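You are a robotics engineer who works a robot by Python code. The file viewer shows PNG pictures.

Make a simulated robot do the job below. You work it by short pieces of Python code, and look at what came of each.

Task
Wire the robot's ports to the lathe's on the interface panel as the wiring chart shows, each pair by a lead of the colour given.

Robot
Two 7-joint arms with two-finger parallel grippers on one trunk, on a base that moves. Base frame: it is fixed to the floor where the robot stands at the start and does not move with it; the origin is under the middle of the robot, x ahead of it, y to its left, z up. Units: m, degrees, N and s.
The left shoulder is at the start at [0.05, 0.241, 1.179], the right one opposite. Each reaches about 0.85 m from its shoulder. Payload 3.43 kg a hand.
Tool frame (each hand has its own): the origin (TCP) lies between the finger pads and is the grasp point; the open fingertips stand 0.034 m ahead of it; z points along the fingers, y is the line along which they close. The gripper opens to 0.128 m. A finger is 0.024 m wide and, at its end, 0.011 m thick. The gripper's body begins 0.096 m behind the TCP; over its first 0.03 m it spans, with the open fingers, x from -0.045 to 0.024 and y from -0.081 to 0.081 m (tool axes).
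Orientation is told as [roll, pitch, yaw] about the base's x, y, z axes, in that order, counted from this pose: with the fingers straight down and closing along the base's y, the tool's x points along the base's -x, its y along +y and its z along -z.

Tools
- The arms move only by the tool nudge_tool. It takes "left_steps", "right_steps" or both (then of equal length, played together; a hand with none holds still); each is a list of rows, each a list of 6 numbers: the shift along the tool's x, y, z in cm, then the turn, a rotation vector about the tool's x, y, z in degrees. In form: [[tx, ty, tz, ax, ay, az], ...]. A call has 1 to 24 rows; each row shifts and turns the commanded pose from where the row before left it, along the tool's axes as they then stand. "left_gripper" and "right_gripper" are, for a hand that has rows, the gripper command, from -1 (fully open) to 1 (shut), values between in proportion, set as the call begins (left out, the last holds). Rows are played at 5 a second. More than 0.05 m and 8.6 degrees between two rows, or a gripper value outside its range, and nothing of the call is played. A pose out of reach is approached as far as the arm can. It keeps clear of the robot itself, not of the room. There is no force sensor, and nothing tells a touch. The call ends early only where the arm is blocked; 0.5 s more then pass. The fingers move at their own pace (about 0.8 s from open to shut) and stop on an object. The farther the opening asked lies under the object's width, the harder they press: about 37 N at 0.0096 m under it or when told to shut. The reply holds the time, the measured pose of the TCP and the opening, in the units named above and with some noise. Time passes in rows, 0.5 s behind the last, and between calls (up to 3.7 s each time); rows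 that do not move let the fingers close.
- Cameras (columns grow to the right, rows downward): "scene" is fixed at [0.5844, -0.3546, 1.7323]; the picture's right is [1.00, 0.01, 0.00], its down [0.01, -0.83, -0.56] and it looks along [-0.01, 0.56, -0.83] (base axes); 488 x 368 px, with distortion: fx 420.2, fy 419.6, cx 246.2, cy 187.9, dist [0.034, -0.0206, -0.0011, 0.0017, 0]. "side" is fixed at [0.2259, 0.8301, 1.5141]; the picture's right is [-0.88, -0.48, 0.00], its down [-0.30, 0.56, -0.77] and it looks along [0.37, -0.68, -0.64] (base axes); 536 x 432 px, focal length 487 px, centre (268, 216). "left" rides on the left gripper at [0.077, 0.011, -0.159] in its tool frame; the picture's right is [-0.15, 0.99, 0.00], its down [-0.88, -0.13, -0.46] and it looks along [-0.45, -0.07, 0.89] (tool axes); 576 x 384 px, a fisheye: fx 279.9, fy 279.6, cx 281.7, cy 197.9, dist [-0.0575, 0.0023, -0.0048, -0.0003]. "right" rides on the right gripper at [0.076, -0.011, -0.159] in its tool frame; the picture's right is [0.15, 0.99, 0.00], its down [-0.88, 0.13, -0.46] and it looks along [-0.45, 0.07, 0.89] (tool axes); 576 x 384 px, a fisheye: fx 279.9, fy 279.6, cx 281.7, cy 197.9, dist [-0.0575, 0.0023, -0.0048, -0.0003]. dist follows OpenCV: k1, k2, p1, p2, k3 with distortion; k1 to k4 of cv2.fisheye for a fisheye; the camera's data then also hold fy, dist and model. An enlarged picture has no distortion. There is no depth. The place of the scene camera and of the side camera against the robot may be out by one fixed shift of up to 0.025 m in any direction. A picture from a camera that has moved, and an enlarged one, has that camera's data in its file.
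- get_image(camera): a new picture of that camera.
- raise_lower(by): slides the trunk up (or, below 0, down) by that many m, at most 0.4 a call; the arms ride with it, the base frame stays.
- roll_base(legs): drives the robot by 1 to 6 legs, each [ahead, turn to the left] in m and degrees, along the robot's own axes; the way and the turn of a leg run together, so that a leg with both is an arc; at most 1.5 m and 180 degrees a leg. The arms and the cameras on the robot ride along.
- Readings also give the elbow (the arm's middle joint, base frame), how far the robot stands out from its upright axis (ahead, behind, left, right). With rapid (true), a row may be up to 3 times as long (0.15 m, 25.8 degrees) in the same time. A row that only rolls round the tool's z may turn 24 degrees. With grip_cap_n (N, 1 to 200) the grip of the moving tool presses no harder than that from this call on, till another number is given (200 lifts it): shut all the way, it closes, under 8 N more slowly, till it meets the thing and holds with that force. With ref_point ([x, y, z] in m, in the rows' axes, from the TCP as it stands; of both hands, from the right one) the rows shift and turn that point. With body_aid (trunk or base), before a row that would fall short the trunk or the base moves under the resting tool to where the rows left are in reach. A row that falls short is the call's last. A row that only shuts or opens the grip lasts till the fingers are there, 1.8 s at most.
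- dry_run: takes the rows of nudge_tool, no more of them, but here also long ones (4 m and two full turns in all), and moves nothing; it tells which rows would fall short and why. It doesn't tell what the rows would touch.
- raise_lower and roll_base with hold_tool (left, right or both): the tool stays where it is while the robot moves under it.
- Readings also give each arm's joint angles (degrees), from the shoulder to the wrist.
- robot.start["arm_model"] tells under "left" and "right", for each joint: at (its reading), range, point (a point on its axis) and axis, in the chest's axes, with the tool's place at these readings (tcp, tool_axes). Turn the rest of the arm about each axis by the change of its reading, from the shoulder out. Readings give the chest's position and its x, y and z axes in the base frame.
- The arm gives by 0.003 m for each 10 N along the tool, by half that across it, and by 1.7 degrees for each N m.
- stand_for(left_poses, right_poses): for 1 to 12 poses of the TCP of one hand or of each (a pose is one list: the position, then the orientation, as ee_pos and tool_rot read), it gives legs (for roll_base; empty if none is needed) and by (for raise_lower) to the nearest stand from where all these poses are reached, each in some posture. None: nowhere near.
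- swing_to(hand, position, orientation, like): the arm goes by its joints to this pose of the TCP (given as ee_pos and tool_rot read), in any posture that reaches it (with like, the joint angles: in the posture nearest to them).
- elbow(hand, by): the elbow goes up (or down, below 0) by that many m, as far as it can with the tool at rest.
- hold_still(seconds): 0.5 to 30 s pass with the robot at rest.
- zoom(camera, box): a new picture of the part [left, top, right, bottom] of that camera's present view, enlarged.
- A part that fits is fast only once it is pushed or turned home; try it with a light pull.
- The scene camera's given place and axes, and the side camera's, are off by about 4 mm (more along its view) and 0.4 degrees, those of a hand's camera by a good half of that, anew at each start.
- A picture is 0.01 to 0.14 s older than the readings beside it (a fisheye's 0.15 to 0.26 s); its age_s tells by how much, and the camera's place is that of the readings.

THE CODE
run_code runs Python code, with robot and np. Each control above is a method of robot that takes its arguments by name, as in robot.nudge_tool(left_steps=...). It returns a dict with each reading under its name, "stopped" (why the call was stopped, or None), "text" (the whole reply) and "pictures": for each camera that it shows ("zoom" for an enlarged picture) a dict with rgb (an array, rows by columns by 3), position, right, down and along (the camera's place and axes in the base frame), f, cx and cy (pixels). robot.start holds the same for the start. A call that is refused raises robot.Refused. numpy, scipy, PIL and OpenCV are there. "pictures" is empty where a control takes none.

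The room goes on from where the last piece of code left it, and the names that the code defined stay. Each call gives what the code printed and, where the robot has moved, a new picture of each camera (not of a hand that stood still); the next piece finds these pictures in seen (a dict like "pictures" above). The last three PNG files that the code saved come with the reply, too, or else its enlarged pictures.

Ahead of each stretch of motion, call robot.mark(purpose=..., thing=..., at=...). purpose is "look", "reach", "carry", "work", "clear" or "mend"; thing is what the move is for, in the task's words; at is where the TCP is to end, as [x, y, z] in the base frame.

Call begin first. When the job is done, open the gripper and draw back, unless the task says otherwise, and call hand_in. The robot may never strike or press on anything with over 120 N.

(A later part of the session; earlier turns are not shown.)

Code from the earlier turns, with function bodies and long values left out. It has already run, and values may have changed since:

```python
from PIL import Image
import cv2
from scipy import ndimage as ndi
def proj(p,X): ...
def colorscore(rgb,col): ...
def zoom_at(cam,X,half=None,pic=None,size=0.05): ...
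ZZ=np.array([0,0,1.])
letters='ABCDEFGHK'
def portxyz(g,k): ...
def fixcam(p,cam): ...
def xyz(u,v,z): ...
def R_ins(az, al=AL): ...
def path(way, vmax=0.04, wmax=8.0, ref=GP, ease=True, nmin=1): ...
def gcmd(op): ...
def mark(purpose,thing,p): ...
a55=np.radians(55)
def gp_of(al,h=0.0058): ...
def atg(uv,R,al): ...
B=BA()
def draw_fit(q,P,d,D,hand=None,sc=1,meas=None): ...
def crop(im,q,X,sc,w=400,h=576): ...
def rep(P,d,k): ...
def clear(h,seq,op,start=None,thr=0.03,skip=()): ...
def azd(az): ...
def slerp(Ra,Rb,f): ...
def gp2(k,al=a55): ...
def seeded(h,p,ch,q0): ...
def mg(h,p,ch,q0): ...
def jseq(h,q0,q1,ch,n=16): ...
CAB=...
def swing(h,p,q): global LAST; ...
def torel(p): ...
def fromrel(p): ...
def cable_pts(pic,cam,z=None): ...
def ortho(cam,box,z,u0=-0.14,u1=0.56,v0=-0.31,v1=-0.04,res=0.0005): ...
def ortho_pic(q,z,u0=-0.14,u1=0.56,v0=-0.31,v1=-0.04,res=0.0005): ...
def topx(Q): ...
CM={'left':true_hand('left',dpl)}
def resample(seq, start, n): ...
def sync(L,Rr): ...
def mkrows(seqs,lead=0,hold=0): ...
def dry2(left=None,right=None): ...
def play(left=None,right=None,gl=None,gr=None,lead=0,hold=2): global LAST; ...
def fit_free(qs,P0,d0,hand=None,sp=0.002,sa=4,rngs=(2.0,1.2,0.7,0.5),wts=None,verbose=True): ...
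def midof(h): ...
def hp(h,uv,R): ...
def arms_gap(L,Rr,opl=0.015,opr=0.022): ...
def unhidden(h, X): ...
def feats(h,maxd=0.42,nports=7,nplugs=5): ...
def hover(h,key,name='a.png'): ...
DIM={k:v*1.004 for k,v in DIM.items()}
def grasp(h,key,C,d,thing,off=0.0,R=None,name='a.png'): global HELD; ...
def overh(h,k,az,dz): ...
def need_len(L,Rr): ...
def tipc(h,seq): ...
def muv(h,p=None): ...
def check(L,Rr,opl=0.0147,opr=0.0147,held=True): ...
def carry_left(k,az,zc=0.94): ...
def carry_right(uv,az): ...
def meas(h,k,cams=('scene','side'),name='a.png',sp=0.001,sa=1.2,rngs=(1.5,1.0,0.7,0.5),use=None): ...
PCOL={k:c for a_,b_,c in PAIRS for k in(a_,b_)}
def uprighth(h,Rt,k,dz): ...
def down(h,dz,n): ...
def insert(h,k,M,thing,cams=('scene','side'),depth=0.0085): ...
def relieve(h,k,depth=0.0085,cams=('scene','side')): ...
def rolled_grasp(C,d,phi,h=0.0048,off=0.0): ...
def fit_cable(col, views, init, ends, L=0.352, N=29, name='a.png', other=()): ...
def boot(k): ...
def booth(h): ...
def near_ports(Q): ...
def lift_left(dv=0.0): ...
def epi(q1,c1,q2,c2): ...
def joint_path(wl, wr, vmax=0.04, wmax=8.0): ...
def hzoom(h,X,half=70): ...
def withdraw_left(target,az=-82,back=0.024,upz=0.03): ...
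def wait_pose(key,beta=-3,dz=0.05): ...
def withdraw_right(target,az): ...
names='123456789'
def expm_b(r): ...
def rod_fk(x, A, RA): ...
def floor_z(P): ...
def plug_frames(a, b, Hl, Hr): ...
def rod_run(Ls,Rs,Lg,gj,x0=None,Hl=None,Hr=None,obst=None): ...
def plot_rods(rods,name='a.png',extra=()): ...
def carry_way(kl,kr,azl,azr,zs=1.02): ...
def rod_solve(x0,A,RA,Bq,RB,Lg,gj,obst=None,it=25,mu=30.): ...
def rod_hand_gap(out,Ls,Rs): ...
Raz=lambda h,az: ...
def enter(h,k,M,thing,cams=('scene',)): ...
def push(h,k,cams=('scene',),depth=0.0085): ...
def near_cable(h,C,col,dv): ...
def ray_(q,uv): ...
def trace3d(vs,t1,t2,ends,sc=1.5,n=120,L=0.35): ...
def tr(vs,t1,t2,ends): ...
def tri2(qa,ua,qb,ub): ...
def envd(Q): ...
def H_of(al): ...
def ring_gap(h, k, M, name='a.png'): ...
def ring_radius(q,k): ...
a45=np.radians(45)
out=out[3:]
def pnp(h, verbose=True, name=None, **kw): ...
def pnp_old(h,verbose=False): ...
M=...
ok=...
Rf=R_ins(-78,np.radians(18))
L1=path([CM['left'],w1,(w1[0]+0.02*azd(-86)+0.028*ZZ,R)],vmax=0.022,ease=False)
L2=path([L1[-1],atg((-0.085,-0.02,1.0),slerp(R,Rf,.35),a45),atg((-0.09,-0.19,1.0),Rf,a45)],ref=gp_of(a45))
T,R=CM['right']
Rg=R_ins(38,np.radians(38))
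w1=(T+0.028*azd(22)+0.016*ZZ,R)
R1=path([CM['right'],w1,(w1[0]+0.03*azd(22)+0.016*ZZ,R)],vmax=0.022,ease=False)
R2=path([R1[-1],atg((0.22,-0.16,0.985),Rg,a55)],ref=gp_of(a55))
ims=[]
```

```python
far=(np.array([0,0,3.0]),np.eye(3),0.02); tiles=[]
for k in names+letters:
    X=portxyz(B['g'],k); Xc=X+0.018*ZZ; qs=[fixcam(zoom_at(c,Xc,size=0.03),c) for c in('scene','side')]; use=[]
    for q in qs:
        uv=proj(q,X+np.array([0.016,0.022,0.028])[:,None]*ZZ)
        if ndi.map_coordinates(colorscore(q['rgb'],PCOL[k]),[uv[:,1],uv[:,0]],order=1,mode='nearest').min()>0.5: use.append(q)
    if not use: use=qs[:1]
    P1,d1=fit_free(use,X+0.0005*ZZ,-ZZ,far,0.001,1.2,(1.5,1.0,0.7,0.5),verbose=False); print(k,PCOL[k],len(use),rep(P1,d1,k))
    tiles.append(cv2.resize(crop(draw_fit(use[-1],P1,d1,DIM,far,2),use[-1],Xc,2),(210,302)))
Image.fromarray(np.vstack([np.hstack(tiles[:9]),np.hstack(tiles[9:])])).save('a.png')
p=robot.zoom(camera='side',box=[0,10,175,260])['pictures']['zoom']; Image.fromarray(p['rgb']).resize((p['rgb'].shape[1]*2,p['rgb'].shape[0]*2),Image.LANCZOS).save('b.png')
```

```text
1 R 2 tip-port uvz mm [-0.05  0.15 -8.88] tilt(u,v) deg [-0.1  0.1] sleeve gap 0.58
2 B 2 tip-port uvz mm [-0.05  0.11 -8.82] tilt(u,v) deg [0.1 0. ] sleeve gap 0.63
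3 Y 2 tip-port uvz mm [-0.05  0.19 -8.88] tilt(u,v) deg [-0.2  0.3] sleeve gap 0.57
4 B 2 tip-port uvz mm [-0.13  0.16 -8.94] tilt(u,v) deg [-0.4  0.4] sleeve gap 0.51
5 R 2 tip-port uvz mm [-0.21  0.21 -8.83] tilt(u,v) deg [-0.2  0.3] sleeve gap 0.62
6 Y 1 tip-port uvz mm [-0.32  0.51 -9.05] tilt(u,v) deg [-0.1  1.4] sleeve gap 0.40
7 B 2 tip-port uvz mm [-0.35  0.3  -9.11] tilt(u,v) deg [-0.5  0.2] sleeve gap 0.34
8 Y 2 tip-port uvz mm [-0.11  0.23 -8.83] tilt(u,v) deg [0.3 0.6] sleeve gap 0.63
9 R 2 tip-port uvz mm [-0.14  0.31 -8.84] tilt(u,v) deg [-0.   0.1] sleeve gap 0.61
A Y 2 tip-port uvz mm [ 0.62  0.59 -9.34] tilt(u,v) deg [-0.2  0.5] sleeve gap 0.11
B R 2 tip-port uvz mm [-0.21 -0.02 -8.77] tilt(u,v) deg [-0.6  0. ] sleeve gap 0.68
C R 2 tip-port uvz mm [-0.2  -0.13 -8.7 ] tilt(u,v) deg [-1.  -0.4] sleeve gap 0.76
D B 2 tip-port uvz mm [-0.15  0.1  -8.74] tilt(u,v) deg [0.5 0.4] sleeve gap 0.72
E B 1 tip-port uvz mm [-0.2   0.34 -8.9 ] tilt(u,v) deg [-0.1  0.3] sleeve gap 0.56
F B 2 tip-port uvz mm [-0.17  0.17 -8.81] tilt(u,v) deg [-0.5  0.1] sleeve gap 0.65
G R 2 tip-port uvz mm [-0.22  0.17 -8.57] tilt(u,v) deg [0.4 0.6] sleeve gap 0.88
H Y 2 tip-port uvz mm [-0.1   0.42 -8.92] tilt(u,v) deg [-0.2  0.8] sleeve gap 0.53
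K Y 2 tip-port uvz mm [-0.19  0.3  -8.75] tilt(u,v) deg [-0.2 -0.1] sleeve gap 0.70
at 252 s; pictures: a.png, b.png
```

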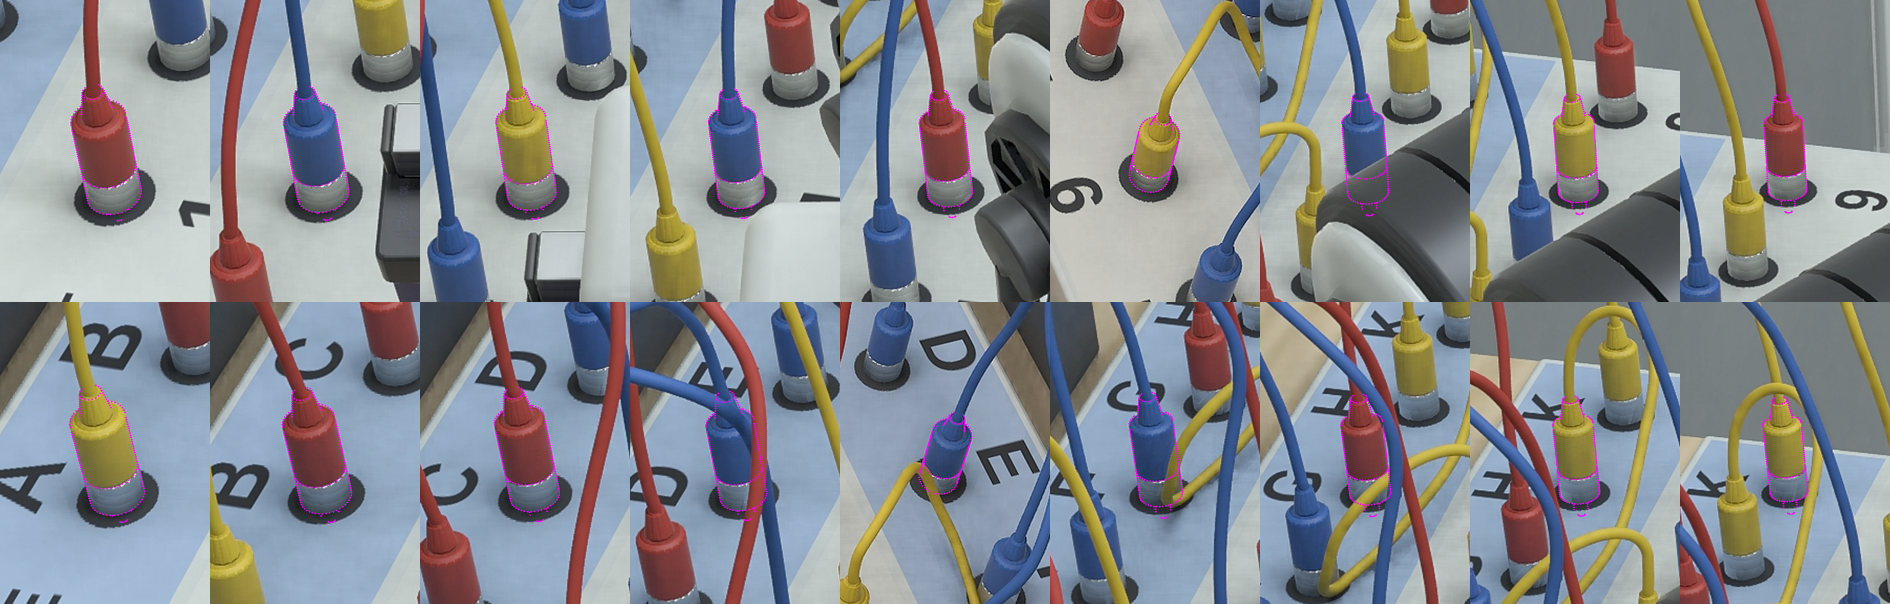

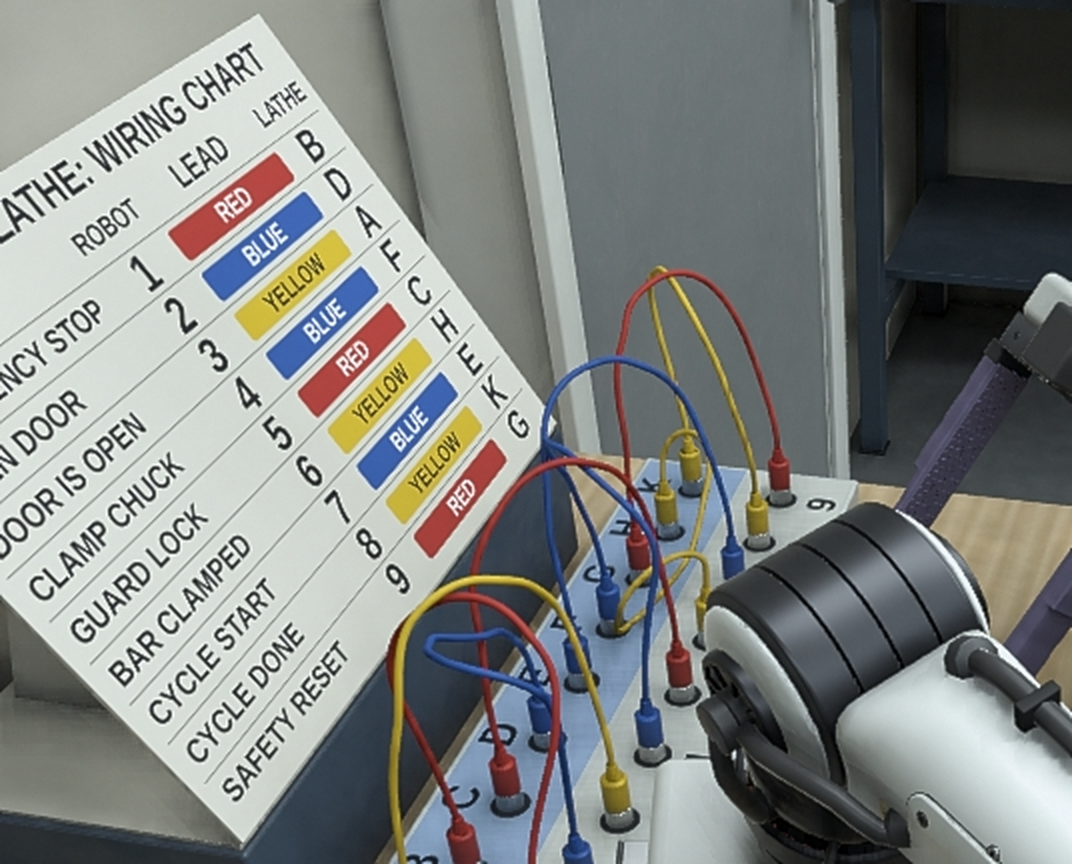

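Request:
hand_in()

```text
Handed in.
```

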